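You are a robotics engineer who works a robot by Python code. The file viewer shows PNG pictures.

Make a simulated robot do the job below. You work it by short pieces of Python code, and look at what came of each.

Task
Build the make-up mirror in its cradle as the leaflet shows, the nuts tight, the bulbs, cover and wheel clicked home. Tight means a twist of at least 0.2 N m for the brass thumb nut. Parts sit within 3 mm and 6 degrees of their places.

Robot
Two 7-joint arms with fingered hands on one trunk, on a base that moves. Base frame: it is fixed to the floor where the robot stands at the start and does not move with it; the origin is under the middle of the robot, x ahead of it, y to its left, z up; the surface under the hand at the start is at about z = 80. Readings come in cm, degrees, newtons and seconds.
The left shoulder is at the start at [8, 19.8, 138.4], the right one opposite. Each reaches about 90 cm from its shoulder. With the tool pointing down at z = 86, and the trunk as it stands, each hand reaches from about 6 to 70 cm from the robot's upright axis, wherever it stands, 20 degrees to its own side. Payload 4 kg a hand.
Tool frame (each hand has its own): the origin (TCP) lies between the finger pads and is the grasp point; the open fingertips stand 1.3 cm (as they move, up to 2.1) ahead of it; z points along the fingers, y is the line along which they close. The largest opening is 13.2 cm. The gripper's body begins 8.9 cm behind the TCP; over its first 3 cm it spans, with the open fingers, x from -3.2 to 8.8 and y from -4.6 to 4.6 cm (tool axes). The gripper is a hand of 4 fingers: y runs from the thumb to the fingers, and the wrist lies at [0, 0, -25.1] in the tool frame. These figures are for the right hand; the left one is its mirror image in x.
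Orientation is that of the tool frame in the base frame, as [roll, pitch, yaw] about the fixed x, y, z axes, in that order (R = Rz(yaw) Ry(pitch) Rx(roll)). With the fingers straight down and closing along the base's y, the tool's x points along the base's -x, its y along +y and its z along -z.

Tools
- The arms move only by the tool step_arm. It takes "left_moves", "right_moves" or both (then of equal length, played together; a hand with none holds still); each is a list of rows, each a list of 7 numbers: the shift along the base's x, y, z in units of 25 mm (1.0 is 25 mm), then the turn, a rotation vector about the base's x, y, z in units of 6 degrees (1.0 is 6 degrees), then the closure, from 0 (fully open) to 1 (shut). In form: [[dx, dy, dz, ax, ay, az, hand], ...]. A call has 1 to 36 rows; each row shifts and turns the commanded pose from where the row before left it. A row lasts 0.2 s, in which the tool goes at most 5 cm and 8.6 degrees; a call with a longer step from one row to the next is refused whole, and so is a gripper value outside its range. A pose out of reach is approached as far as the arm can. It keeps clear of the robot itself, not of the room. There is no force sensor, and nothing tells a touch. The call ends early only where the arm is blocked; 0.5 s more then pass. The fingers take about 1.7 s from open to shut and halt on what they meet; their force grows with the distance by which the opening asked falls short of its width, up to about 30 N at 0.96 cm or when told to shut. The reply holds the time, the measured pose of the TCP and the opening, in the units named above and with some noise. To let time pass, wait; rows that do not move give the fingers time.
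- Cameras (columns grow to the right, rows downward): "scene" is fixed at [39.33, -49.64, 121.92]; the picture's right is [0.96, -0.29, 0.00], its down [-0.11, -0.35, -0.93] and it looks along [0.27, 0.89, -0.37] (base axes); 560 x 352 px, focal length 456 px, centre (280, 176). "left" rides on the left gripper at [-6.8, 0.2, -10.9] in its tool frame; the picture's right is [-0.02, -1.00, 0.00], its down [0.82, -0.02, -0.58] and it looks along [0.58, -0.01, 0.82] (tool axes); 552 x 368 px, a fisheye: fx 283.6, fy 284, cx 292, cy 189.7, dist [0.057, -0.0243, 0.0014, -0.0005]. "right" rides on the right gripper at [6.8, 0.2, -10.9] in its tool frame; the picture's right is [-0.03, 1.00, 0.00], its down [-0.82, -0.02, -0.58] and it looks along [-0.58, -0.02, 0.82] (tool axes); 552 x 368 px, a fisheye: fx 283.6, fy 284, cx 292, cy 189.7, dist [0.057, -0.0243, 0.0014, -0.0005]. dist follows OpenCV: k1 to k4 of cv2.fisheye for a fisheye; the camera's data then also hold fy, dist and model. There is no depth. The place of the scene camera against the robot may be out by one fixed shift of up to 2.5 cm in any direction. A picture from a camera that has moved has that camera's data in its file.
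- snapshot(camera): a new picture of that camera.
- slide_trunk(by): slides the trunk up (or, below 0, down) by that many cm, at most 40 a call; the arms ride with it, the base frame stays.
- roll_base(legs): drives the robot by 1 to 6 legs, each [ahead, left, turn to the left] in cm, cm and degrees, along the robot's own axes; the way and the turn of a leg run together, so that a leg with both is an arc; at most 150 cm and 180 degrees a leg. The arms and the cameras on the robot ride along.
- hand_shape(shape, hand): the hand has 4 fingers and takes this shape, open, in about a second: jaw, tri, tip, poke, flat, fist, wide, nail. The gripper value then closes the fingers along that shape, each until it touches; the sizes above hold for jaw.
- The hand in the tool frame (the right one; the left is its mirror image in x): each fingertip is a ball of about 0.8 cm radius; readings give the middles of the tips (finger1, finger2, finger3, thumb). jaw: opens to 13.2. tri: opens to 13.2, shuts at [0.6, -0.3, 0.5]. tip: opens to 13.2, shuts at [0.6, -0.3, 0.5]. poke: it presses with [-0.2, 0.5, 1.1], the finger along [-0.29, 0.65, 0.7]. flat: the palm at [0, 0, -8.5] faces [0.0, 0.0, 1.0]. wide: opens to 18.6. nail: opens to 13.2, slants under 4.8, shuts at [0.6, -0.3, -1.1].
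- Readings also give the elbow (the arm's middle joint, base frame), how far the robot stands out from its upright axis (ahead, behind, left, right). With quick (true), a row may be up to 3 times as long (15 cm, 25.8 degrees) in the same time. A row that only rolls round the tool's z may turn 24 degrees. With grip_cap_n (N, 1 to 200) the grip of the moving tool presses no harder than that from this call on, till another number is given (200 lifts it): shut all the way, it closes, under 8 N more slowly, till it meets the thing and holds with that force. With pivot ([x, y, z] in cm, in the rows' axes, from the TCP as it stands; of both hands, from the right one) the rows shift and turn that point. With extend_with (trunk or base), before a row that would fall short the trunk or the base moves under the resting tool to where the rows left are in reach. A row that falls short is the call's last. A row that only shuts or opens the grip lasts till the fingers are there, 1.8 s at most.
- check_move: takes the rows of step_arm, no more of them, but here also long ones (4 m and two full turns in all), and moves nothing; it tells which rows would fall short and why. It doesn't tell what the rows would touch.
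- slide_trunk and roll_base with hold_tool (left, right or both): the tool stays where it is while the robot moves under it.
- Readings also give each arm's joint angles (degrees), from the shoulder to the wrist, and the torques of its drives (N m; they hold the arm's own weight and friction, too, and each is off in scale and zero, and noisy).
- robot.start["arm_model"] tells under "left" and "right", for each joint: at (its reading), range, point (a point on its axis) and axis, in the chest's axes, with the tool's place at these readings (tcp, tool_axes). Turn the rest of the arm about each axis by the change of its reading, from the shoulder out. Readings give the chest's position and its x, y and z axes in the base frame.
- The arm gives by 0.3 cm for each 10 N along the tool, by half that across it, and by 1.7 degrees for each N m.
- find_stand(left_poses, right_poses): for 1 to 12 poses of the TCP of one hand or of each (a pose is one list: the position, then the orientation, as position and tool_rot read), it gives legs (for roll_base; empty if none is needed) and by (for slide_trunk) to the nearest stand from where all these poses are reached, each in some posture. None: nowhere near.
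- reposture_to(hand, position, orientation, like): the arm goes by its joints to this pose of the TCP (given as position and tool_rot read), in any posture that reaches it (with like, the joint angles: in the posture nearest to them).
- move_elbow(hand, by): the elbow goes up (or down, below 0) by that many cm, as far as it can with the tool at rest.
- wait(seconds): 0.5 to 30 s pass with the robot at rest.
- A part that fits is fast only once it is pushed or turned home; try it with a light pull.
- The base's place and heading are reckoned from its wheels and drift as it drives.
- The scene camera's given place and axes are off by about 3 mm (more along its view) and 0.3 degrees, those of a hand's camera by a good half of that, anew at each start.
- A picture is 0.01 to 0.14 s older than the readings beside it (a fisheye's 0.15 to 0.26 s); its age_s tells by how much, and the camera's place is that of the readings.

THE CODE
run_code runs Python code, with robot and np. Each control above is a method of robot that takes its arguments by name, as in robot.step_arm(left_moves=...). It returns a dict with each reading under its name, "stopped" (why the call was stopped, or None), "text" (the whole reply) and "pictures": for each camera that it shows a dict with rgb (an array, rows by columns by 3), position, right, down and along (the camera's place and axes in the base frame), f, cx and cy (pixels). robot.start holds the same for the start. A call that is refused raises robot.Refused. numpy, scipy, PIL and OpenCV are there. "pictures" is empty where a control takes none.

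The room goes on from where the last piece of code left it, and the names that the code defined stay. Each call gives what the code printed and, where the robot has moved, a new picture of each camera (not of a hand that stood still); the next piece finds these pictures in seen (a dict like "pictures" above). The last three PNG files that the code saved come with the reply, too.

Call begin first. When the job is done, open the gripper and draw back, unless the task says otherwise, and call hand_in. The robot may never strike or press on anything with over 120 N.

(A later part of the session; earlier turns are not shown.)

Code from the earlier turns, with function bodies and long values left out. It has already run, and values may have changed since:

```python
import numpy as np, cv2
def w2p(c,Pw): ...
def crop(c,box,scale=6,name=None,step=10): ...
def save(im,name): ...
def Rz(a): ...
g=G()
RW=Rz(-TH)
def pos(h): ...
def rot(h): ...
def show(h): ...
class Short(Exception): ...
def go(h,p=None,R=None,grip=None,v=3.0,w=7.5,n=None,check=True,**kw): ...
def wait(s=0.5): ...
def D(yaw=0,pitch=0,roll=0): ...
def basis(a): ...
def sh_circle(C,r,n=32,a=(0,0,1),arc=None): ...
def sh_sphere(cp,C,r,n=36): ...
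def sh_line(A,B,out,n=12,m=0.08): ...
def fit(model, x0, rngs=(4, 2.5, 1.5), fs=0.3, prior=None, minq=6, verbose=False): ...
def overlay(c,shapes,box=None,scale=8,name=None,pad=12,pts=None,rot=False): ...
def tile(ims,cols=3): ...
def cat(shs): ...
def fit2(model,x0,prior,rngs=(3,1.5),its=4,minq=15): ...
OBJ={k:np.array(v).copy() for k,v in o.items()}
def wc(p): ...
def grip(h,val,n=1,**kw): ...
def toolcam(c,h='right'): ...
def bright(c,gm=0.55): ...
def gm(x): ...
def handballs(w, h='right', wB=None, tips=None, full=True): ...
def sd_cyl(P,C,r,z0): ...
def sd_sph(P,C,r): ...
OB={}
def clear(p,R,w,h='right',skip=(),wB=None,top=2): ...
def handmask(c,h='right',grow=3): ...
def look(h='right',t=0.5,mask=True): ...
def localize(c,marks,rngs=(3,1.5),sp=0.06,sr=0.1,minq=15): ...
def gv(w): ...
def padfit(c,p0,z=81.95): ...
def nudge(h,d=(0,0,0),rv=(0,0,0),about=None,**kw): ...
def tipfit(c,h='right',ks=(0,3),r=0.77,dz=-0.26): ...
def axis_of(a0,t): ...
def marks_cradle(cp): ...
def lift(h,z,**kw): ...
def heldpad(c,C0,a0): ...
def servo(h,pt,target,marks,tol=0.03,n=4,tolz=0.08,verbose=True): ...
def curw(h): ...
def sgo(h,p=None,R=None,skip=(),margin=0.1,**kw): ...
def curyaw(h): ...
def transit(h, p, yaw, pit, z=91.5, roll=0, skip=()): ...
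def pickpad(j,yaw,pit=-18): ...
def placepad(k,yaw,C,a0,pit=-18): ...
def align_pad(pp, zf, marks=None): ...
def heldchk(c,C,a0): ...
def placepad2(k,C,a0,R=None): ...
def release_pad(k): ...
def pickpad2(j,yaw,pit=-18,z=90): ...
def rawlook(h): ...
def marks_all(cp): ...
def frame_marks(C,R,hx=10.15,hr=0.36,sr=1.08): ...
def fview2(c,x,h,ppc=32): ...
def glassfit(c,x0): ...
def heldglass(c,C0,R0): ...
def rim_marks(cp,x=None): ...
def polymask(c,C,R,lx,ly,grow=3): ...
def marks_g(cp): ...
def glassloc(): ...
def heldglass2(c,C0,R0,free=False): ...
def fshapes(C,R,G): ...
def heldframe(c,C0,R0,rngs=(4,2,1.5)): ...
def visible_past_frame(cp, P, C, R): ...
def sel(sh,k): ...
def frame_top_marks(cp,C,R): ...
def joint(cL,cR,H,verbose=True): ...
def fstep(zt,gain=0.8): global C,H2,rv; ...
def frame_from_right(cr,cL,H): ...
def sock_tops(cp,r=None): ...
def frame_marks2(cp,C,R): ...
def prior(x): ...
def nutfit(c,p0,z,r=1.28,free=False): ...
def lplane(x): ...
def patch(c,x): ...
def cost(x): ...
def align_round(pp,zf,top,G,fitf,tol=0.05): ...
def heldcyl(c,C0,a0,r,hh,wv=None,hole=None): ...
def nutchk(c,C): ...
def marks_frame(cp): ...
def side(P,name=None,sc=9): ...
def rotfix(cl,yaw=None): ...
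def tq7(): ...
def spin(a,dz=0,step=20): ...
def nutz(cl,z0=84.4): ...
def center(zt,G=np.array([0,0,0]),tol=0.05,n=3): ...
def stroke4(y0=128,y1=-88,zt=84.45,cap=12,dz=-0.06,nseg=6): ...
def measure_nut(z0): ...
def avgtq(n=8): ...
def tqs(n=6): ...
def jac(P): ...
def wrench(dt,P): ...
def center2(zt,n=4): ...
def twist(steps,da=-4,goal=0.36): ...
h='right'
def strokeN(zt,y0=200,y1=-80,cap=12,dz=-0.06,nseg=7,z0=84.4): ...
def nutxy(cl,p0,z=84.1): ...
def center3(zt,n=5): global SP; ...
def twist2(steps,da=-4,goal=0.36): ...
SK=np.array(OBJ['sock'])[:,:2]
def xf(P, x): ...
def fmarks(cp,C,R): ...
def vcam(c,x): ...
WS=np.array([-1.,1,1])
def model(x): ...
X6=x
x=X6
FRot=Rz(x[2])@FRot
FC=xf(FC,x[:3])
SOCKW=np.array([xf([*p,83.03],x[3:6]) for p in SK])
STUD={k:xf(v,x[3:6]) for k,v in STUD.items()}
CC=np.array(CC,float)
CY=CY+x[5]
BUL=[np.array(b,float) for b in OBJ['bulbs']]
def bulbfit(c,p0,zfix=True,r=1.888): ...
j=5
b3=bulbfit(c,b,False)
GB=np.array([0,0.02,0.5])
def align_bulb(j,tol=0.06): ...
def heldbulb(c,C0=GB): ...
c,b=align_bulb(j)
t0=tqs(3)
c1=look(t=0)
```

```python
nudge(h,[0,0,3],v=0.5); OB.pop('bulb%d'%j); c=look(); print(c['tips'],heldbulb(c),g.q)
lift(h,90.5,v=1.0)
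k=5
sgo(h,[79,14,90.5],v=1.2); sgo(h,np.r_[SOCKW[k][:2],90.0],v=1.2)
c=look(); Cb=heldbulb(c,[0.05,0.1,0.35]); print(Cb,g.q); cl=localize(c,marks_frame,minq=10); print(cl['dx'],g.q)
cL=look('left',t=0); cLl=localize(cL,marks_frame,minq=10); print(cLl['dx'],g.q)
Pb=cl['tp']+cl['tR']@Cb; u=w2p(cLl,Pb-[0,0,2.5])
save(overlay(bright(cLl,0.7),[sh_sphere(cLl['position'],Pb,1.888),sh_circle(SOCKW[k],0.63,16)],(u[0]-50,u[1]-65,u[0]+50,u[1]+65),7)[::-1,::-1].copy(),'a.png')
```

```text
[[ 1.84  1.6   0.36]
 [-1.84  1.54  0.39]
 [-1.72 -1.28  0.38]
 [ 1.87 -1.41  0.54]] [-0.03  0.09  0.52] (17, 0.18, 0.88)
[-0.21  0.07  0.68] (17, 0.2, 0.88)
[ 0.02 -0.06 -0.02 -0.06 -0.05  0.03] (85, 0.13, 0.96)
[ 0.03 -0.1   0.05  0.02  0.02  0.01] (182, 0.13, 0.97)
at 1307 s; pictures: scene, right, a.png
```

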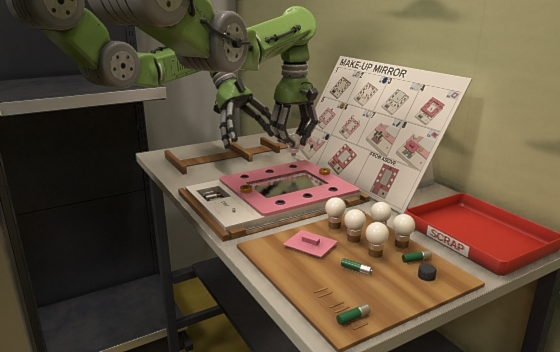

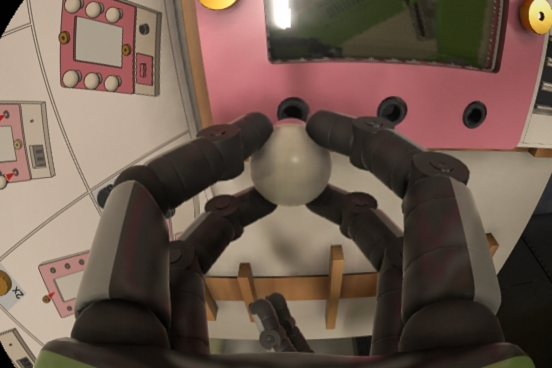

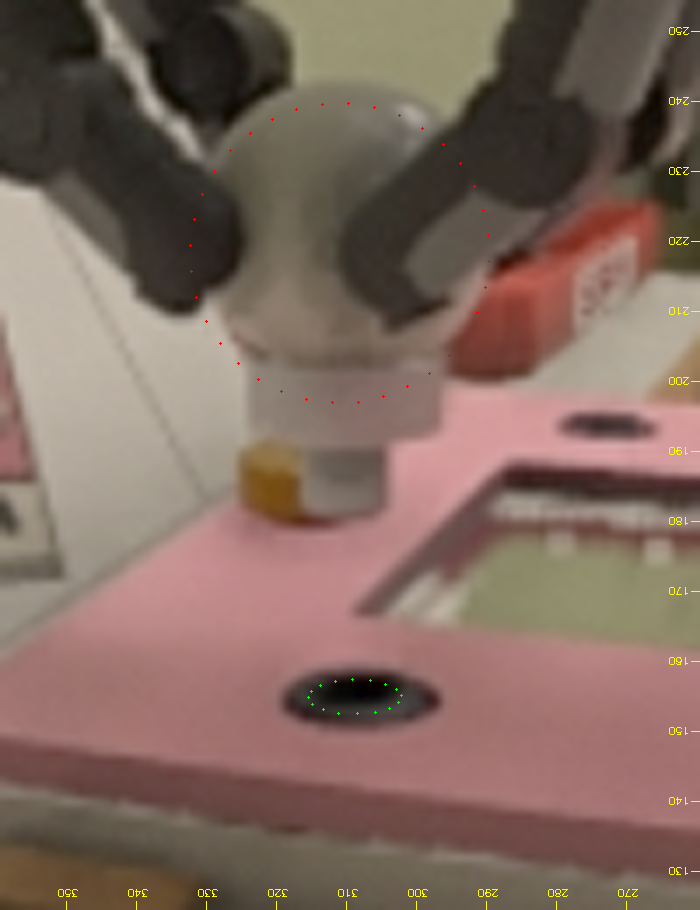

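```python
def sh_side(cp,C,a,r,s0,s1,n=6):
    # the two silhouette lines of a cylinder from s0 to s1 along a (from C)
    a=np.asarray(a,float); v=C+a*(s0+s1)/2-cp; v=v-a*(v@a); L=np.linalg.norm(v); v/=L; e=np.cross(a,v); o=[]
    for s in (1,-1):
        nn=s*e*np.sqrt(1-r*r/L/L)-v*r/L; o.append(sh_line(C+a*s0+r*nn,C+a*s1+r*nn,nn,n))
    return cat(o)
BG=dict(rc=1.25,sc=2.55,rp=0.55,sp=3.5)
def bulbshapes(cp,C,a,B=BG):
    x,y,a_=basis(a); v=cp-C; az=np.degrees(np.arctan2(v@y,v@x))
    sph=sh_sphere(cp,C,1.888,40); sph=sel(sph,(sph[0]-C)@a<1.2)
    return [sph,cat([sh_side(cp,C,a,B['rc'],1.6,B['sc']),sh_circle(C+a*B['sc'],B['rc'],12,a,(az-70,az+70))]),cat([sh_side(cp,C,a,B['rp'],B['sc']+0.25,B['sp']),sh_circle(C+a*B['sp'],B['rp'],6,a,(az-60,az+60))])]
def rmask(cL,cl):
    B=handballs(0,'right',tips=cl['tips'],full=False); P=cl['tp']+B[:,:3]@cl['tR'].T; m=np.zeros((368,552),np.uint8)
    for u,l,b in zip(w2p(cL,P),np.linalg.norm(P-cL['position'],axis=1),B): cv2.circle(m,(int(round(u[0])),int(round(u[1]))),int(290*b[3]/l+1.5),1,-1)
    return m>0
def pair(t=0.5):
    c=look(t=t); cl=localize(c,marks_frame,minq=10); cL=look('left',t=0); cLl=localize(cL,marks_frame,minq=10)
    b=bright(cLl,0.7); b.pop('F',None); b['mask']=cLl['mask']|rmask(cLl,cl); tc=dict(cl); tc['mask']=handmask(c,grow=1)
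    return tc,b
def bulbjoint(prs,x0=None,geo=False):
    def un(x):
        B=dict(BG)
        if geo: B=dict(rc=x[5],sc=x[6],rp=x[7],sp=x[8])
        return x[:3],axis_of(np.array([0,0,1.]),x[3:5]),B
    def model(x):
        C,a,B=un(x); o=[]
        for tc,b in prs:
            Cw=tc['tp']+tc['tR']@C; aw=tc['tR']@a
            o.append((tc,sh_sphere(tc['position'],Cw,1.888,60),None)); o+=[(b,s,None) for s in bulbshapes(b['position'],Cw,aw,B)]
        return o
    x0=np.array([0,0.08,0.45,0,0]) if x0 is None else np.array(x0)
    if geo: x0=np.r_[x0[:5],BG['rc'],BG['sc'],BG['rp'],BG['sp']]
    x=fit2(model,x0,lambda x:np.r_[(x[:3]-[0,0.08,0.45])/0.3,x[3:5]/2]*0.3,rngs=(2.5,1.5,1.5),minq=5)
    return un(x),x
def bview(pr,C,a,k=None,sc=6):
    tc,b=pr; Cw=tc['tp']+tc['tR']@C; aw=tc['tR']@a; u=w2p(b,Cw+aw*1.7)
    return overlay(b,bulbshapes(b['position'],Cw,aw,BG)+([sh_circle(SOCKW[k],0.63,16)] if k is not None else []),(u[0]-32,u[1]-42,u[0]+32,u[1]+46),sc)[::-1,::-1].copy()
nudge(h,[0,0,-2.0],v=1); p1=pair(); spin(-80,step=6); p2=pair()
(C,a,B),x=bulbjoint([p1,p2],geo=True); print(x,g.sd,g.q,'tip',C+a*B['sp']); BG.update(B)
save(tile([bview(p1,C,a,k),bview(p2,C,a,k)],2),'a.png')
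```

```text
[ 0.03  0.08  0.37 -0.05  0.13  1.27  2.63  0.56  3.79] [0.01 0.01 0.01 0.24 0.26 0.01 0.02 0.01 0.02] (119, 0.18, 0.76) tip [0.03 0.09 4.16]
at 1312 s; pictures: scene, right, a.png
```

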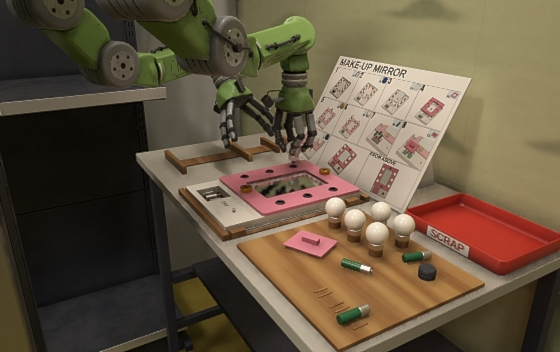

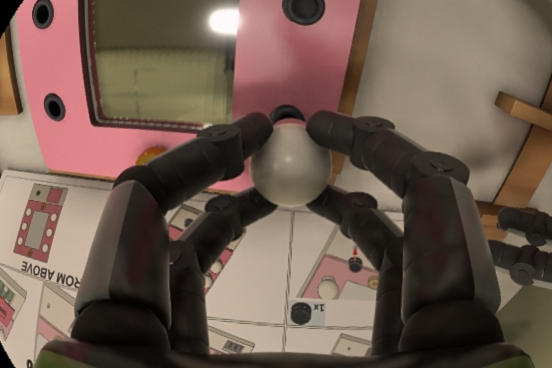

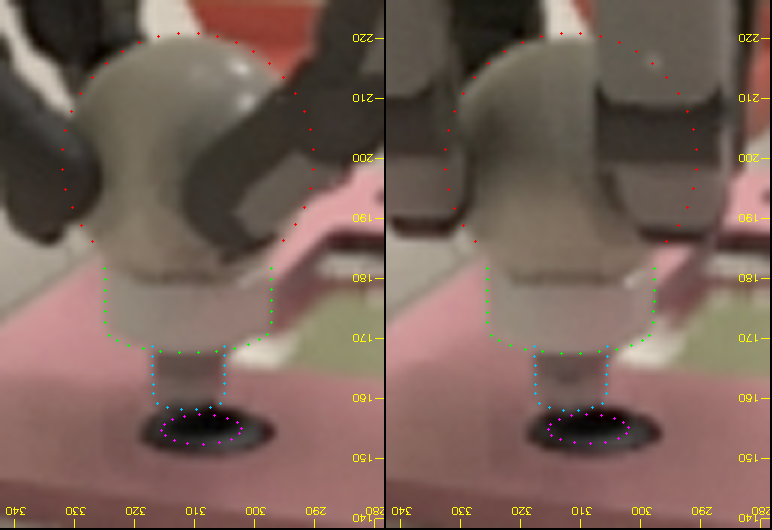

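```python
def loc(t=0.5):
    c=look(t=t); return localize(c,marks_frame,minq=10)
def aim(pt,target,tol=0.04,n=5,tolz=0.08,rot=True):
    for it in range(n+1):
        cl=loc(); d=np.asarray(target)-(cl['tp']+cl['tR']@pt); rv=rotfix(cl)
        print('  aim',d.round(2),rv.round(1),g.q)
        if (np.linalg.norm(d[:2])<tol and abs(d[2])<tolz) or it==n: break
        nudge(h,d,rv*0.6 if rot else (0,0,0),about=pt,v=0.6)
    return cl
PT=C+a*BG['sp']
cl=aim(PT,SOCKW[k]+[0,0,0.3]); t0=tqs(4); ims=[bview(pair(0),C,a,k,4)]
for i in range(5):
    P=cl['tp']+cl['tR']@PT; d=SOCKW[k]-P
    nudge(h,np.r_[d[:2]*0.5,-0.25],v=0.4)
    w=wrench(tqs(3)-t0,P); pr=pair(0); cl=pr[0]; P=cl['tp']+cl['tR']@PT
    print(i,(P-SOCKW[k]).round(2),'F',w.round(1),cl['tips'][:,2]); ims.append(bview(pr,C,a,k,4))
    if np.linalg.norm(w[:3])>5: break
save(tile(ims,6),'a.png')
```

```text
aim [-0.21 -0.21 -0.27] [0.  0.2 0. ] (83, 0.12, 0.86)
  aim [0.06 0.02 0.08] [0.1 0.2 0. ] (84, 0.13, 0.85)
  aim [ 0.01  0.02 -0.03] [0.1 0.2 0. ] (86, 0.13, 0.84)
0 [0.02 0.03 0.05] F [ 0.   0.  -0.4  0. ] [0.31 0.43 0.33 0.44]
1 [-0.02  0.02 -0.19] F [-0.3 -0.2 -0.1 -0. ] [0.3  0.3  0.29 0.39]
2 [ 0.02  0.03 -0.38] F [ 1.1  0.  -0.7 -0. ] [0.3  0.23 0.24 0.32]
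3 [-0.05 -0.01 -0.62] F [ 0.1 -0.1 -0.1 -0. ] [0.3  0.23 0.24 0.32]
4 [ 0.   -0.02 -0.85] F [ 0.1 -0.3 -0.   0. ] [0.29 0.21 0.18 0.31]
at 1328 s; pictures: scene, right, a.png
```

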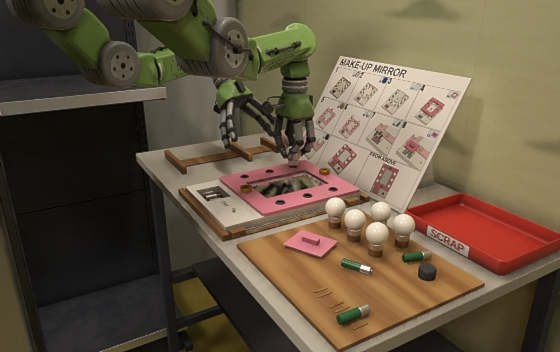

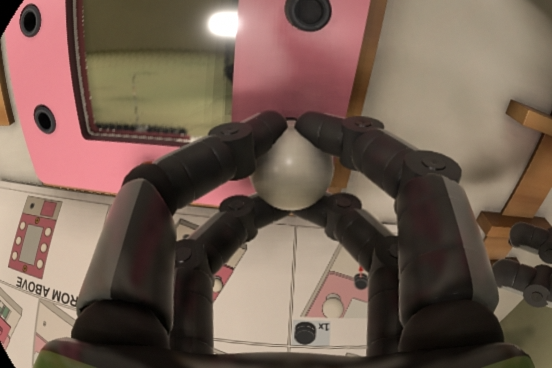

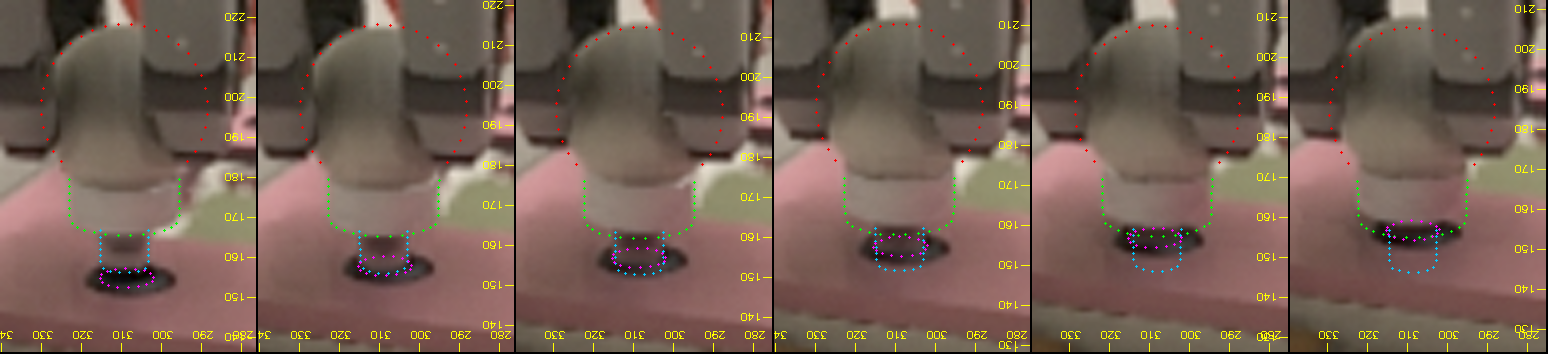

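```python
print(cl['tips']); ims=[]
for i in range(4):
    nudge(h,[0,0,-0.2],v=0.4)
    w=wrench(tqs(2)-t0,P); pr=pair(0); cl=pr[0]; P=cl['tp']+cl['tR']@PT
    (C2,a2,_),x2=bulbjoint([pr],[0.03,0.08,0.2,0,0])
    print(i,(P-SOCKW[k]).round(2),'F',w.round(1),cl['tips'].ravel(),'bulb',x2.round(2),(cl['tp']+cl['tR']@C2-SOCKW[k]).round(2)); ims.append(bview(pr,C2,a2,k,5))
    if np.linalg.norm(w[:3])>12: break
save(tile(ims,4),'a.png')
```

```text
[[ 1.78  0.98  0.29]
 [-1.78  0.56  0.21]
 [-1.79 -0.54  0.18]
 [ 1.88 -0.77  0.31]]
Traceback (most recent call last):
  File "code127", line 5, in <module>
    (C2,a2,_),x2=bulbjoint([pr],[0.03,0.08,0.2,0,0])
                 ~~~~~~~~~^^^^^^^^^^^^^^^^^^^^^^^^^^
  File "code125", line 33, in bulbjoint
    x=fit2(model,x0,lambda x:np.r_[(x[:3]-[0,0.08,0.45])/0.3,x[3:5]/2]*0.3,rngs=(2.5,1.5,1.5),minq=5)
  File "code19", line 55, in fit2
    x=x+dx; r=f(x)
              ~^^^
  File "code19", line 48, in f
    def f(x): return np.concatenate([((w2p(c,sh[0])-e)*n).sum(1)[ok] for (c,sh,wv),(e,n,ok) in zip(model(x),M)])
                                       ~~~~~~~~~~~~^~
ValueError: operands could not be broadcast together with shapes (29,2) (30,2)
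at 1329 s; pictures: scene
```

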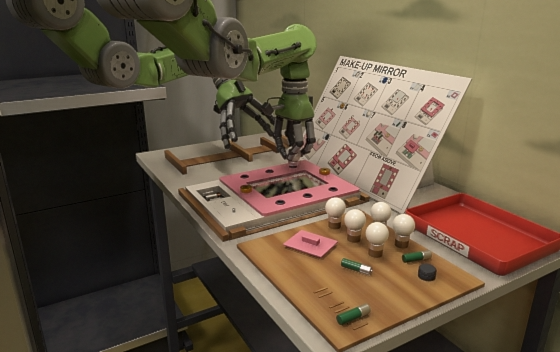

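```python
def sph_arc(cp,C,a,r=1.888,n=28,half=125):
    v=C-cp; L=np.linalg.norm(v); v=v/L; up=-(a-v*(a@v)); up/=np.linalg.norm(up); e=np.cross(v,up); t=np.radians(np.linspace(-half,half,n))
    d=np.cos(t)[:,None]*up+np.sin(t)[:,None]*e
    return C-v*r*r/L+r*np.sqrt(1-r*r/L/L)*d,np.cross(v,d),d
def bulbshapes(cp,C,a,B=BG):
    x,y,a_=basis(a); v=cp-C; az=np.degrees(np.arctan2(v@y,v@x))
    return [sph_arc(cp,C,a),cat([sh_side(cp,C,a,B['rc'],1.6,B['sc']),sh_circle(C+a*B['sc'],B['rc'],12,a,(az-70,az+70))]),cat([sh_side(cp,C,a,B['rp'],B['sc']+0.25,B['sp']),sh_circle(C+a*B['sp'],B['rp'],6,a,(az-60,az+60))])]
def bulbz(b,k,z0):
    # height of the sphere's centre over the socket's top, bulb taken as upright on the socket
    dn=np.array([0,0,-1.])
    x=fit(lambda x:[(b,s,None) for s in bulbshapes(b['position'],SOCKW[k]+[0,0,x[0]],dn,BG)[:2]],[z0],rngs=(3,1.5),minq=5); return x[0]
def sview(b,k,z,sc=5):
    Cw=SOCKW[k]+[0,0,z]; u=w2p(b,Cw-[0,0,1.0]); s=28/np.linalg.norm(b['position']-Cw)
    return overlay(b,bulbshapes(b['position'],Cw,np.array([0,0,-1.]),BG)[:2],(u[0]-30,u[1]-28,u[0]+30,u[1]+40),sc)[::-1,::-1].copy()
ims=[]; z=2.9
for i in range(4):
    if i: nudge(h,[0,0,-0.2],v=0.4)
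    w=wrench(tqs(2)-t0,P); pr=pair(0); cl=pr[0]; P=cl['tp']+cl['tR']@PT; z=bulbz(pr[1],k,z)
    print(i,(P-SOCKW[k]).round(2),'F',w.round(1),cl['tips'][:,1:].ravel(),'bulb z',round(z,2),g.q); ims.append(sview(pr[1],k,z))
    if np.linalg.norm(w[:3])>12: break
save(tile(ims,4),'a.png')
```

```text
0 [-0.02 -0.04 -1.07] F [ 0.1  0.   0.3 -0. ] [ 0.98  0.29  0.44  0.24 -0.54  0.18 -0.72  0.26] bulb z 3.12 (22, 0.26, 0.91)
1 [ 0.01 -0.04 -1.29] F [ 1.1  0.1  0.5 -0. ] [ 0.98  0.29  0.44  0.24 -0.54  0.18 -0.72  0.26] bulb z 2.92 (21, 0.3, 0.81)
2 [-0.   -0.03 -1.48] F [ 2.5  0.4 -1.7  0. ] [ 0.97  0.28  0.44  0.24 -0.54  0.18 -0.72  0.26] bulb z 2.81 (22, 0.26, 0.82)
3 [ 0.01 -0.02 -1.49] F [ 3.5  1.1 -4.  -0. ] [ 0.89  0.17  0.44  0.24 -0.54  0.18 -0.72  0.26] bulb z 2.81 (20, 0.24, 0.8)
at 1335 s; pictures: scene, right, a.png
```

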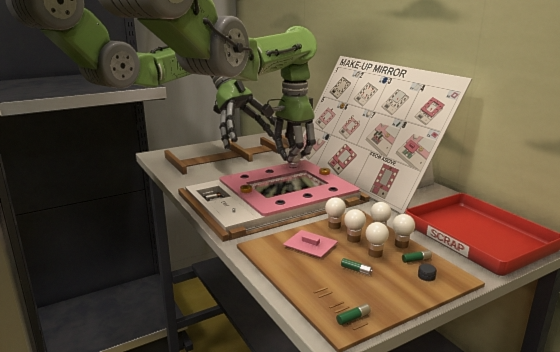

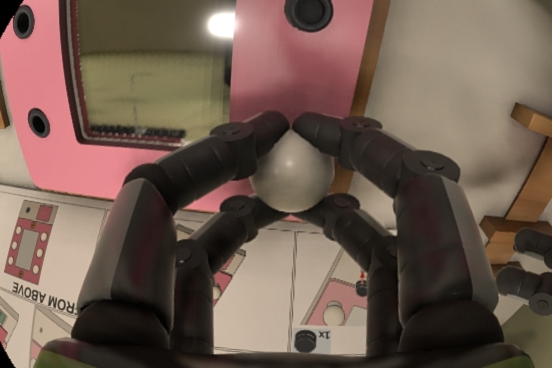

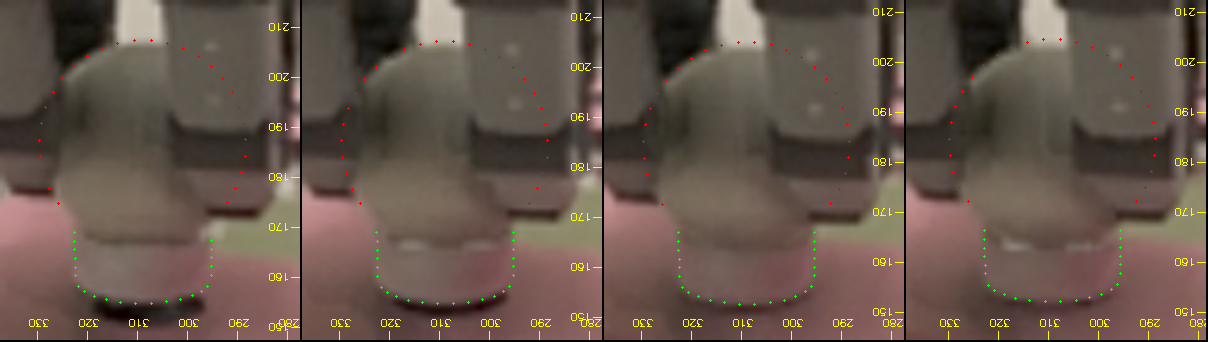

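```python
ims=[]
for i in range(5):
    nudge(h,[0,0,-0.15],v=0.4)
    w=wrench(tqs(2)-t0,P); pr=pair(0); cl=pr[0]; P=cl['tp']+cl['tR']@PT; z=bulbz(pr[1],k,z)
    print(i,(P-SOCKW[k]).round(2),'F',w.round(1),cl['tips'][:,1:].ravel(),'bulb z',round(z,2),g.q); ims.append(sview(pr[1],k,z))
    if np.linalg.norm(w[:3])>15: break
save(tile(ims,5),'a.png')
```

```text
0 [ 0.01 -0.   -1.51] F [ 2.9  2.8 -5.9 -0. ] [ 0.89  0.17  0.43  0.26 -0.54  0.18 -0.72  0.26] bulb z 2.81 (22, 0.26, 0.82)
1 [ 0.02  0.02 -1.52] F [ 5.   3.2 -9.7 -0. ] [ 0.89  0.17  0.43  0.26 -0.54  0.18 -0.72  0.26] bulb z 2.82 (19, 0.18, 0.84)
2 [ 0.02  0.01 -1.53] F [  5.1   2.4 -11.8   0. ] [ 0.89  0.17  0.43  0.26 -0.54  0.18 -0.72  0.26] bulb z 2.81 (21, 0.21, 0.9)
3 [ 0.02  0.04 -1.57] F [  7.2   4.4 -16.9  -0. ] [ 0.89  0.17  0.43  0.26 -0.54  0.18 -0.72  0.26] bulb z 2.82 (21, 0.28, 0.81)
at 1340 s; pictures: scene, a.png
```

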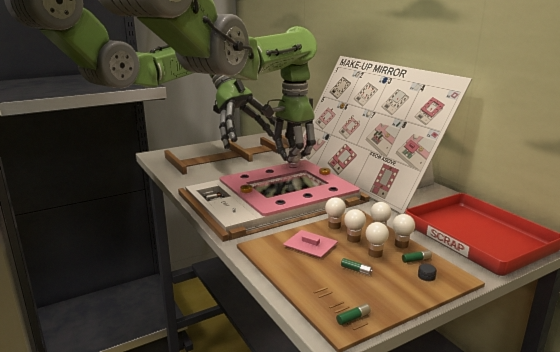

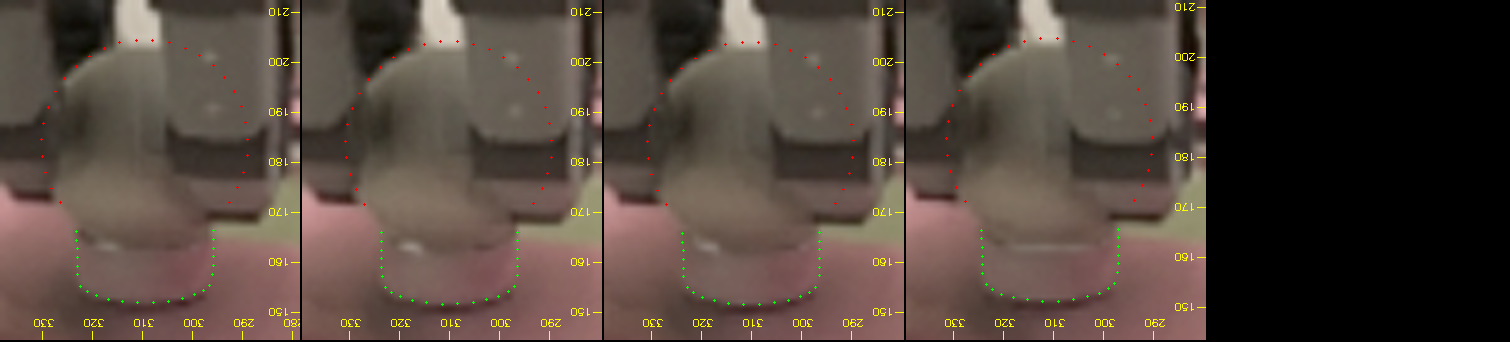

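```python
ims=[]
nudge(h,[0,0,0.6],v=0.4)
for i in range(5):
    nudge(h,[0,0,0.15],v=0.4)
    w=wrench(tqs(2)-t0,P); pr=pair(0); cl=pr[0]; P=cl['tp']+cl['tR']@PT; z=bulbz(pr[1],k,z)
    print(i,(P-SOCKW[k]).round(2),'F',w.round(1),cl['tips'][:,1:].ravel(),'bulb z',round(z,2),g.q); ims.append(sview(pr[1],k,z))
    if w[2]>4 or z>3.05: break
save(tile(ims,5),'a.png')
```

```text
0 [ 0.01 -0.01 -1.52] F [-1.7 -0.1 -2.3 -0.1] [ 0.89  0.17  0.43  0.26 -0.54  0.18 -0.72  0.26] bulb z 2.81 (21, 0.29, 0.81)
1 [-0.   -0.02 -1.52] F [-2.2 -0.8 -1.1  0. ] [ 0.89  0.17  0.43  0.26 -0.54  0.18 -0.72  0.26] bulb z 2.81 (21, 0.18, 0.9)
2 [-0.01 -0.03 -1.5 ] F [ 1.1  0.4  4.  -0. ] [ 0.89  0.17  0.5   0.16 -0.54  0.18 -0.72  0.26] bulb z 2.81 (20, 0.22, 0.8)
at 1345 s; pictures: scene, a.png
```

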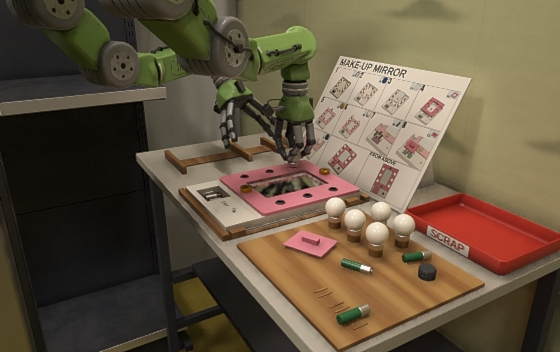

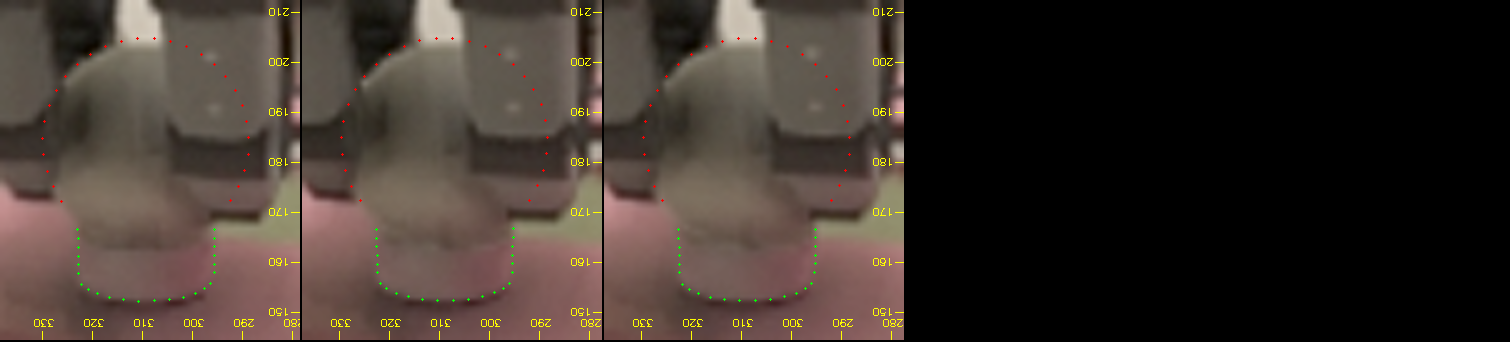

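```python
nudge(h,[0,0,-0.15],v=0.4); grip(h,gv(3.8)); wait(0.5); nudge(h,[0,0,4.5],v=1.0)
PLACED={5:SOCKW[5]+[0,0,2.8]}; OB['pb5']=(sd_sph,PLACED[5],1.9)
def addmask(c,sph):
    m=c['mask'].astype(np.uint8)
    for P,r in sph:
        if (P-c['position'])@c['along']<1: continue
        u=w2p(c,sh_sphere(c['position'],P,r+0.25,24)[0]); cv2.fillPoly(m,[np.round(u).astype(np.int32)],1)
    c['mask']=m>0; return c
def marks_b(cp):
    m=marks_frame(cp); fr=[k for k in range(6) if k not in PLACED]
    if fr: m=m+[(cat([sh_circle(SOCKW[k],0.63,16) for k in fr]),WS*2)]
    return m
def occl(held=None):
    s=[(P,1.89) for P in PLACED.values()]+[(P-[0,0,2.2],1.4) for P in PLACED.values()]+[(np.r_[STUD[n][:2],83.6],1.35) for n in 'FN']
    if held is not None: s+=[(held,1.95),(held-[0,0,2.2],1.4)]
    return s
def loc(t=0.5,hand='right',held=True):
    c=look(hand,t=t); hm=c['mask']; addmask(c,occl(pos('right')+rot('right')@GB if (held and g.heldb) else None)); cl=localize(c,marks_b,minq=10); cl['mask']=hm; return cl
def pair(t=0.5):
    cl=loc(t); cLl=loc(0,'left')
    b=bright(cLl,0.7); b.pop('F',None); b['mask']=cLl['mask']|rmask(cLl,cl); tc=dict(cl); tc['mask']=handmask(cl,grow=1)
    return tc,b
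g.heldb=False
pr=pair(); z=bulbz(pr[1],5,2.8); print(z,g.q); im0=sview(pr[1],5,z,8)
def fetch_bulb(j,yaw=90):
    grip(h,gv(3.4))
    if g.cmd[h][0][2]<91.3: lift(h,91.5,v=1.5)
    transit(h,BUL[j],yaw,0,z=91.5); sgo(h,np.r_[BUL[j][:2],88.6],v=1.5,skip=('bulb%d'%j,))
    print('clear',clear(BUL[j]+[0,0,0.5],D(yaw),3.4,skip=('bulb%d'%j,'bst%d'%j)))
    c,b=align_bulb(j); grip(h,1.0,grip_cap_n=12); wait(1.0)
    nudge(h,[0,0,2.5],v=0.5); OB.pop('bulb%d'%j); OB['bst%d'%j]=(sd_cyl,np.r_[BUL[j][:2],82.4],1.4,80); g.heldb=True
    c=look(); tc=toolcam(c); tc['mask']=handmask(c,grow=1); Cb=bulbfit(tc,[0,0.08,0.42]); print('held',Cb,g.q,c['tips'][:,1])
    assert g.q[0]>8 and np.linalg.norm(Cb-[0,0.08,0.42])<0.3 and c['tips'][0,1]-c['tips'][3,1]>1.5
    return c
c=fetch_bulb(2)
save(tile([im0,crop(bright(c,0.7),(200,80,380,250),3)],2),'a.png')
```

```text
2.8127468273998755 (43, 0.33, 0.58)
clear [(1.97, 'bulb1'), (2.29, 'bst5')]
  pick [0.08 0.05 0.03] [-0.07 -0.03 -0.67] (45, 0.14, 0.84) [-0.7 -0.2 -0. ]
  pick [ 0.06 -0.02 -0.06] [-0.03 -0.03 -1.38] (45, 0.22, 0.91) [-0.5  0.   0. ]
  pick [ 0.06  0.02 -0.05] [-0.04 -0.1  -0.82] (48, 0.15, 0.94) [-0.5  0.   0. ]
  pick [0.02 0.05 0.01] [ 0.05  0.08 -0.03] (44, 0.16, 0.98) [ 0.  -0.3  0. ]
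  pick [ 0.04 -0.01  0.09] [ 0.    0.05 -0.01] (45, 0.18, 0.98) [ 0.  -0.3  0. ]
held [-0.04 -0.03  0.42] (17, 0.15, 0.65) [ 1.39  1.52 -1.59 -1.43]
at 1365 s; pictures: scene, right, a.png
```

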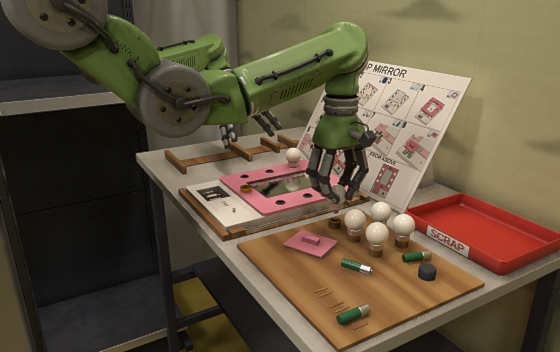

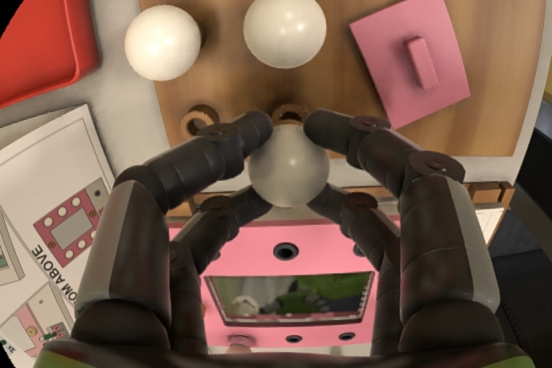

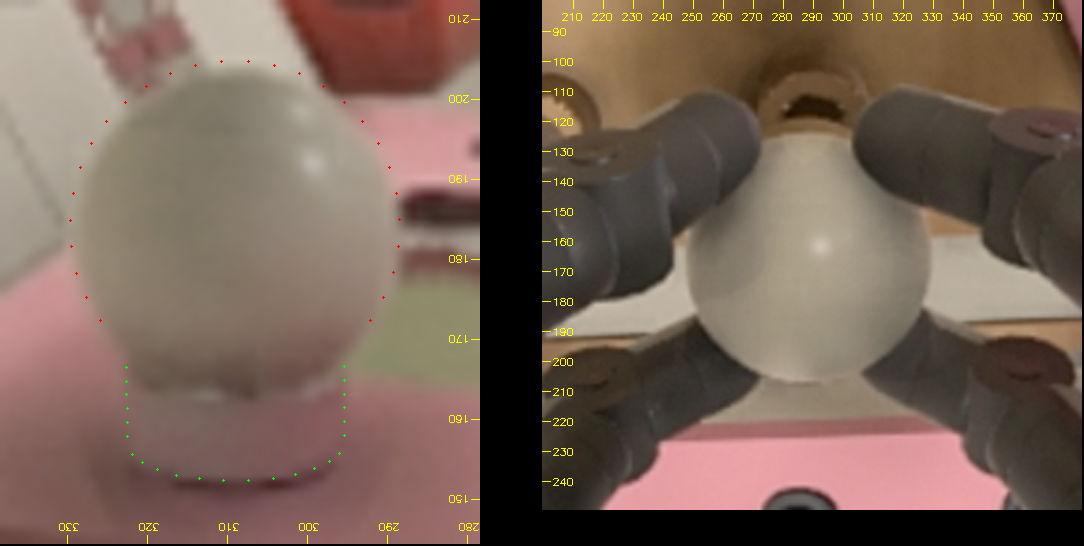

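```python
BG['sc']=2.53; BG['sp']=3.69
def bring_bulb(k,yaw=10,via=None):
    lift(h,90.3,v=1.0)
    for v_ in (via or []): sgo(h,np.r_[v_,90.3],v=1.3,w=4)
    sgo(h,np.r_[SOCKW[k][:2],90.3],D(yaw),v=1.3,w=4); sgo(h,np.r_[SOCKW[k][:2],88.2],v=1.0)
def heldC(c,z=0.4):
    tc=toolcam(c); tc['mask']=handmask(c,grow=1); return bulbfit(tc,[0,0.03,z])
def push_bulb(k,PT,side=True,fmax=14):
    global t0
    cl=aim(PT,SOCKW[k]+[0,0,0.3]); t0=tqs(3); ims=[]; z=4.0; P=cl['tp']+cl['tR']@PT; ok=False
    for i in range(14):
        d=SOCKW[k]-P; st=0.35 if P[2]-SOCKW[k][2]>-0.75 else 0.22
        nudge(h,np.r_[d[:2]*(0.5 if i<3 else 0),-st],v=0.4)
        w=wrench(tqs(2)-t0,P); cl=loc(0); P=cl['tp']+cl['tR']@PT; dep=P[2]-SOCKW[k][2]
        print(i,(P-SOCKW[k]).round(2),'F',w[:3].round(1),cl['tips'][:,1])
        if -w[2]>5 and dep>-0.7: raise Short('early contact')
        if -w[2]>fmax: ok=True; break
    assert ok
    zp=P[2]; fz=w[2]; nudge(h,[0,0,min(0.8,-w[2]*0.045)],v=0.4)
    for i in range(8):
        w=wrench(tqs(2)-t0,P); cl=loc(0); P=cl['tp']+cl['tR']@PT; print('  pull',(P-SOCKW[k]).round(2),'F',w[:3].round(1))
        if w[2]>3 or P[2]-zp>0.45: break
        nudge(h,[0,0,0.13],v=0.4)
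    held=w[2]>3; print('bulb',k,'pressed',round(-fz,1),'pull',round(w[2],1),'rise',round(P[2]-zp,2))
    return held
def release_bulb(k):
    nudge(h,[0,0,-0.15],v=0.4); grip(h,gv(3.8)); wait(0.5); nudge(h,[0,0,4.5],v=1.0); g.heldb=False
    PLACED[k]=SOCKW[k]+[0,0,2.7]; OB['pb%d'%k]=(sd_sph,PLACED[k],1.9)
k=4; bring_bulb(k)
pr=pair(); (C,a,_),x=bulbjoint([pr]); print(x,g.q,heldC(pr[0])); im=bview(pr,C,a,k,6); save(im,'a.png')
PT=C+a*BG['sp']; print(PT)
assert np.linalg.norm(PT[:2])<0.3
if push_bulb(k,PT):
    release_bulb(k); pr=pair(); z=bulbz(pr[1],k,2.7); print(z,g.q); save(tile([im,sview(pr[1],k,z,8)],2),'a.png')
```

```text
[-0.08 -0.02  0.48  0.65 -3.16] (57, 0.24, 0.82) [-0.04 -0.1   0.4 ]
[-0.04 -0.23  4.16]
  aim [-0.31  0.16 -0.45] [-0.4  0.8  0. ] (157, 0.15, 0.89)
  aim [-0.04  0.07  0.03] [0.2 0.4 0. ] (165, 0.17, 0.85)
  aim [ 0.06 -0.01  0.  ] [-0.1 -0.  -0. ] (163, 0.15, 0.87)
  aim [-0.01 -0.02 -0.  ] [-0.  -0.1 -0. ] (161, 0.15, 0.85)
0 [-0.06  0.1  -0.12] F [-0.2 -0.5  0.5] [ 0.76  0.79 -1.05 -0.75]
1 [ 0.01 -0.02 -0.42] F [-0.1 -0.   0.2] [ 0.76  0.68 -1.   -0.68]
2 [ 0.03  0.   -0.77] F [ 1.3  0.6 -0.6] [ 0.76  0.68 -0.97 -0.68]
3 [ 0.04 -0.   -0.92] F [1.9 0.5 0.1] [ 0.76  0.68 -0.97 -0.68]
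4 [ 0.02  0.   -1.22] F [0.7 0.3 1. ] [ 0.76  0.68 -0.97 -0.68]
5 [ 0.01 -0.05 -1.32] F [ 2.6  2.5 -2.2] [ 0.7   0.68 -0.97 -0.83]
6 [-0.   -0.04 -1.35] F [ 3.2  4.4 -6. ] [ 0.7   0.68 -0.97 -0.83]
7 [ 0.   -0.03 -1.37] F [  4.    5.3 -10.5] [ 0.7   0.55 -0.97 -0.83]
8 [ 0.02 -0.02 -1.43] F [  4.9   6.4 -14.7] [ 0.71  0.55 -0.97 -0.83]
  pull [ 0.   -0.05 -1.38] F [ 1.1  2.3 -2.4]
  pull [-0.01 -0.05 -1.37] F [-1.4  1.5  0.7]
  pull [ 0.02 -0.08 -1.33] F [1.  1.1 5.9]
bulb 4 pressed 14.7 pull 5.9 rise 0.09
2.7264678985035338 (46, 0.32, 0.76)
at 1405 s; pictures: scene, right, a.png
```

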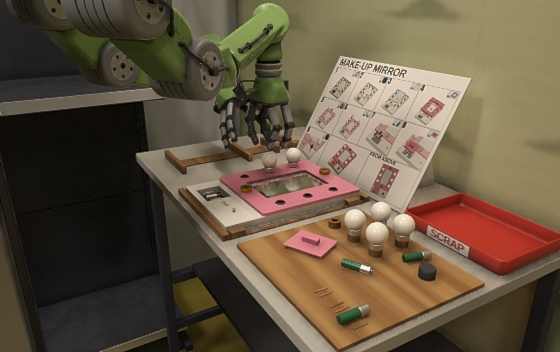

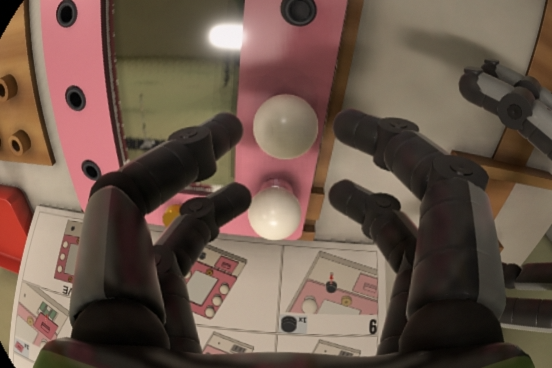

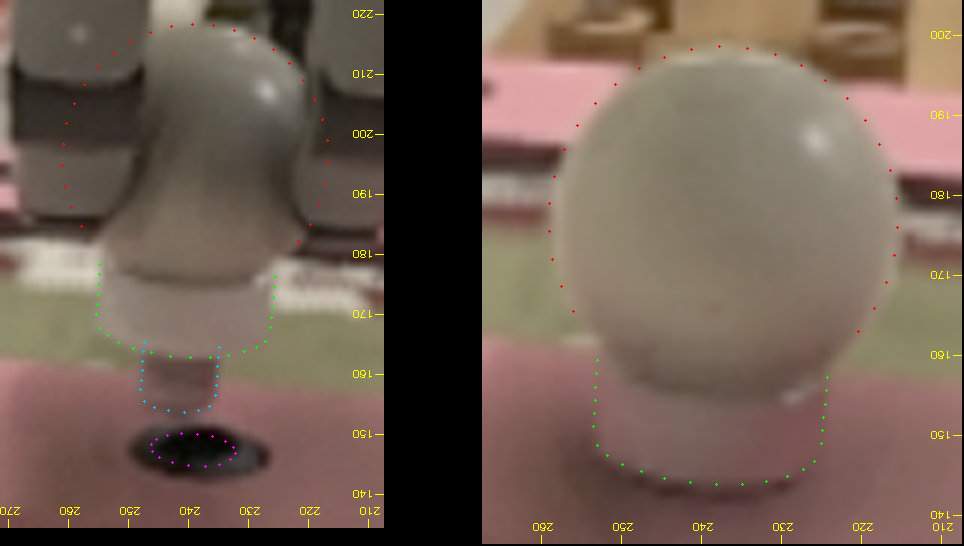

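```python
def do_bulb(j,k,side=True):
    fetch_bulb(j); bring_bulb(k)
    pr=pair(); C=heldC(pr[0]); print('held',C,g.q); assert g.q[0]>8
    a=np.array([0,0,1.]); im=bview(pr,C,a,k,6); save(im,'a.png'); PT=C+a*BG['sp']
    assert np.linalg.norm(PT[:2])<0.3
    if push_bulb(k,PT):
        release_bulb(k); pr=pair(); z=bulbz(pr[1],k,2.7); print(z,g.q,'from above',bulbfit(pr[0],PLACED[k],False)-SOCKW[k],g.q); save(tile([im,sview(pr[1],k,z,8)],2),'a.png')
do_bulb(4,3)
```

```text
clear [(0.48, 'bulb1'), (1.97, 'bulb3')]
  pick [ 0.14  0.05 -0.01] [-0.1  -0.2  -0.77] (43, 0.09, 1.0) [-0.8  0.   0. ]
  pick [0.05 0.04 0.12] [-0.09  0.01 -1.31] (43, 0.08, 1.0) [-0.3 -0.3 -0. ]
  pick [0.01 0.03 0.05] [ 0.12 -0.04 -0.8 ] (48, 0.13, 1.0) [-0.1  0.   0. ]
  pick [0.06 0.02 0.06] [-0.01  0.12  0.02] (41, 0.16, 1.0) [-0.2  0.   0. ]
  pick [0.07 0.07 0.03] [ 0.02 -0.08 -0.02] (45, 0.14, 1.0) [-0.1 -0.  -0. ]
  pick [ 0.06  0.02 -0.  ] [-0.    0.    0.04] (43, 0.16, 0.98) [-0.1  0.   0. ]
held [0.03 0.04 0.42] (18, 0.22, 1.0) [ 1.46  1.4  -1.39 -1.43]
held [0.03 0.05 0.4 ] (13, 0.15, 0.77)
  aim [-0.15 -0.33 -0.49] [-0.3  0.8  0. ] (137, 0.14, 0.84)
  aim [ 0.09  0.01 -0.02] [0.  0.1 0. ] (133, 0.17, 0.8)
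  aim [-0.04  0.02 -0.02] [0.  0.1 0. ] (137, 0.19, 0.81)
  aim [-0.05  0.02 -0.01] [0.  0.1 0. ] (133, 0.17, 0.83)
  aim [0.1  0.   0.03] [-0.   0.1  0. ] (133, 0.18, 0.81)
  aim [ 0.04 -0.    0.01] [0.  0.1 0. ] (136, 0.15, 0.81)
0 [ 0.02  0.02 -0.01] F [ 0.2  0.2 -0.4] [ 1.12  0.75 -0.94 -0.98]
1 [ 0.03  0.08 -0.38] F [ 0.7 -0.2 -0.3] [ 1.12  0.83 -0.81 -0.84]
2 [-0.01  0.06 -0.7 ] F [ 0.1 -0.3  0.4] [ 0.97  0.73 -0.81 -0.84]
3 [-0.02  0.02 -1.04] F [ 0.1 -0.9 -0.5] [ 0.97  0.73 -0.81 -0.84]
4 [ 0.    0.09 -1.16] F [ 1.7 -1.1 -4.3] [ 0.97  0.73 -0.67 -0.82]
5 [-0.    0.12 -1.19] F [ 1.7 -0.9 -8. ] [ 0.88  0.73 -0.67 -0.82]
6 [ 0.    0.12 -1.25] F [  2.7   0.6 -13.3] [ 0.88  0.55 -0.67 -0.82]
7 [ 0.02  0.17 -1.35] F [  3.    1.7 -16.5] [ 0.78  0.54 -0.67 -0.8 ]
  pull [ 0.01  0.12 -1.2 ] F [-1.8 -2.1  1.1]
  pull [-0.01  0.11 -1.17] F [-0.2 -2.4  3.9]
bulb 3 pressed 16.5 pull 3.9 rise 0.18
2.6860924052822783 (20, 0.69, 0.4) from above [-0.04  0.03  2.65] (48, 0.36, 0.67)
at 1459 s; pictures: scene, right, a.png
```

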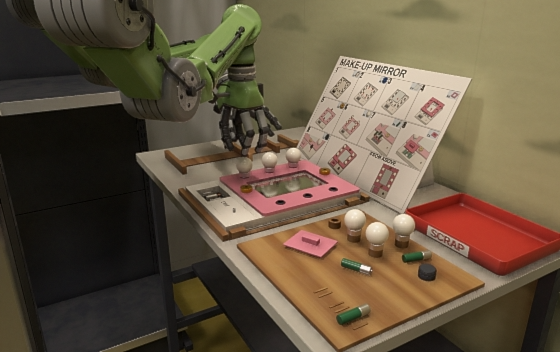

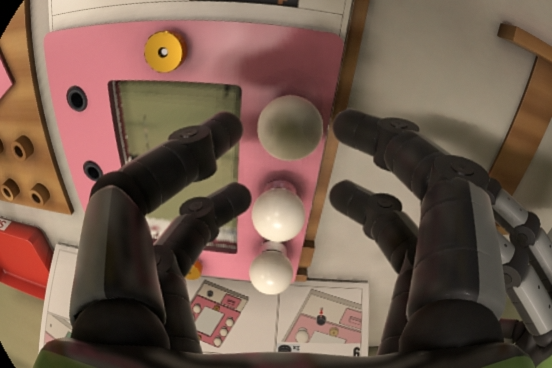

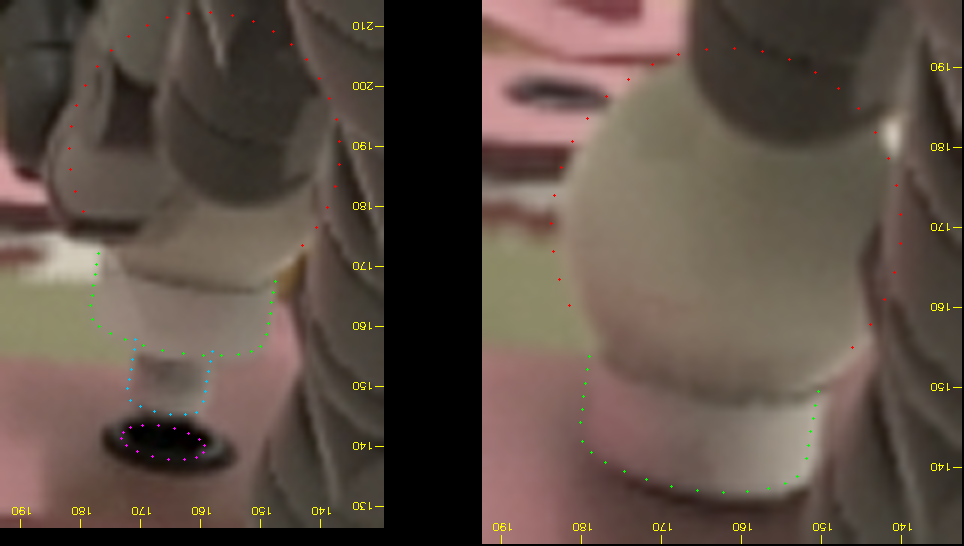

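```python
go('left',[77,45,96],D(-255,28),v=1.5,w=4)
do_bulb(1,2)
```

```text
clear [(1.97, 'bulb0'), (2.4, 'bulb3')]
  pick [0.15 0.02 0.05] [ 0.05 -0.22 -0.66] (48, 0.1, 1.0) [-1.  -0.3 -0. ]
  pick [ 0.08 -0.04  0.14] [ 0.11 -0.07 -1.36] (48, 0.1, 1.0) [-0.4 -0.2 -0. ]
  pick [ 0.14 -0.02  0.02] [-0.11 -0.03 -0.78] (45, 0.16, 1.0) [-0.1  0.2  0. ]
  pick [0.07 0.09 0.05] [-0.02  0.03 -0.03] (40, 0.14, 0.95) [-0.2  0.2  0. ]
held [-0.05  0.08  0.42] (16, 0.13, 0.88) [ 1.52  1.64 -1.38 -1.28]
held [0.08 0.06 0.4 ] (11, 0.23, 0.73)
  aim [ 0.08 -0.58 -0.35] [-0.2  0.9  0. ] (34, 0.08, 0.79)
  aim [ 0.06  0.07 -0.03] [-0.   0.1  0. ] (36, 0.07, 0.83)
  aim [-0.05  0.01 -0.04] [-0.1  0.1  0. ] (39, 0.11, 0.85)
  aim [-0.06  0.01 -0.03] [-0.1  0.1  0. ] (39, 0.1, 0.87)
  aim [ 0.02 -0.03 -0.  ] [-0.1  0.1  0. ] (37, 0.09, 0.86)
0 [-0.    0.   -0.01] F [ 1.   0.4 -1.5] [ 1.19  1.37 -1.04 -1.16]
1 [-0.01  0.01 -0.39] F [ 2.  -1.   0.5] [ 0.91  1.05 -0.95 -0.79]
2 [-0.02  0.07 -0.69] F [ 2.  -0.3 -0.3] [ 0.91  1.05 -0.95 -0.79]
3 [-0.09  0.06 -1.09] F [ 2.9  0.1 -1.2] [ 0.91  1.05 -0.95 -0.79]
4 [-0.06  0.07 -1.11] F [ 3.1  0.2 -3.7] [ 0.91  1.06 -0.95 -0.79]
5 [-0.06  0.06 -1.15] F [ 4.4  1.  -7.7] [ 0.91  1.06 -0.98 -0.79]
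6 [-0.07  0.06 -1.18] F [  6.5   1.7 -12.4] [ 0.87  1.02 -0.98 -0.79]
7 [-0.01  0.05 -1.26] F [  6.3   0.7 -14. ] [ 0.87  1.02 -0.89 -0.8 ]
8 [-0.03  0.08 -1.38] F [  6.6   0.1 -18. ] [ 0.76  0.92 -0.78 -0.54]
  pull [-0.07  0.04 -1.27] F [ 1.9 -1.4 -3.9]
  pull [-0.06  0.05 -1.26] F [ 1.7 -1.2  0.9]
  pull [-0.08  0.05 -1.23] F [-0.4 -0.5  2.8]
  pull [-0.07  0.04 -1.23] F [ 1.4 -0.6  6.3]
bulb 2 pressed 18.0 pull 6.3 rise 0.15
2.787466127622902 (42, 0.55, 0.52) from above [-0.04  0.    2.87] (44, 0.09, 1.0)
at 1513 s; pictures: scene, right, left, a.png
```

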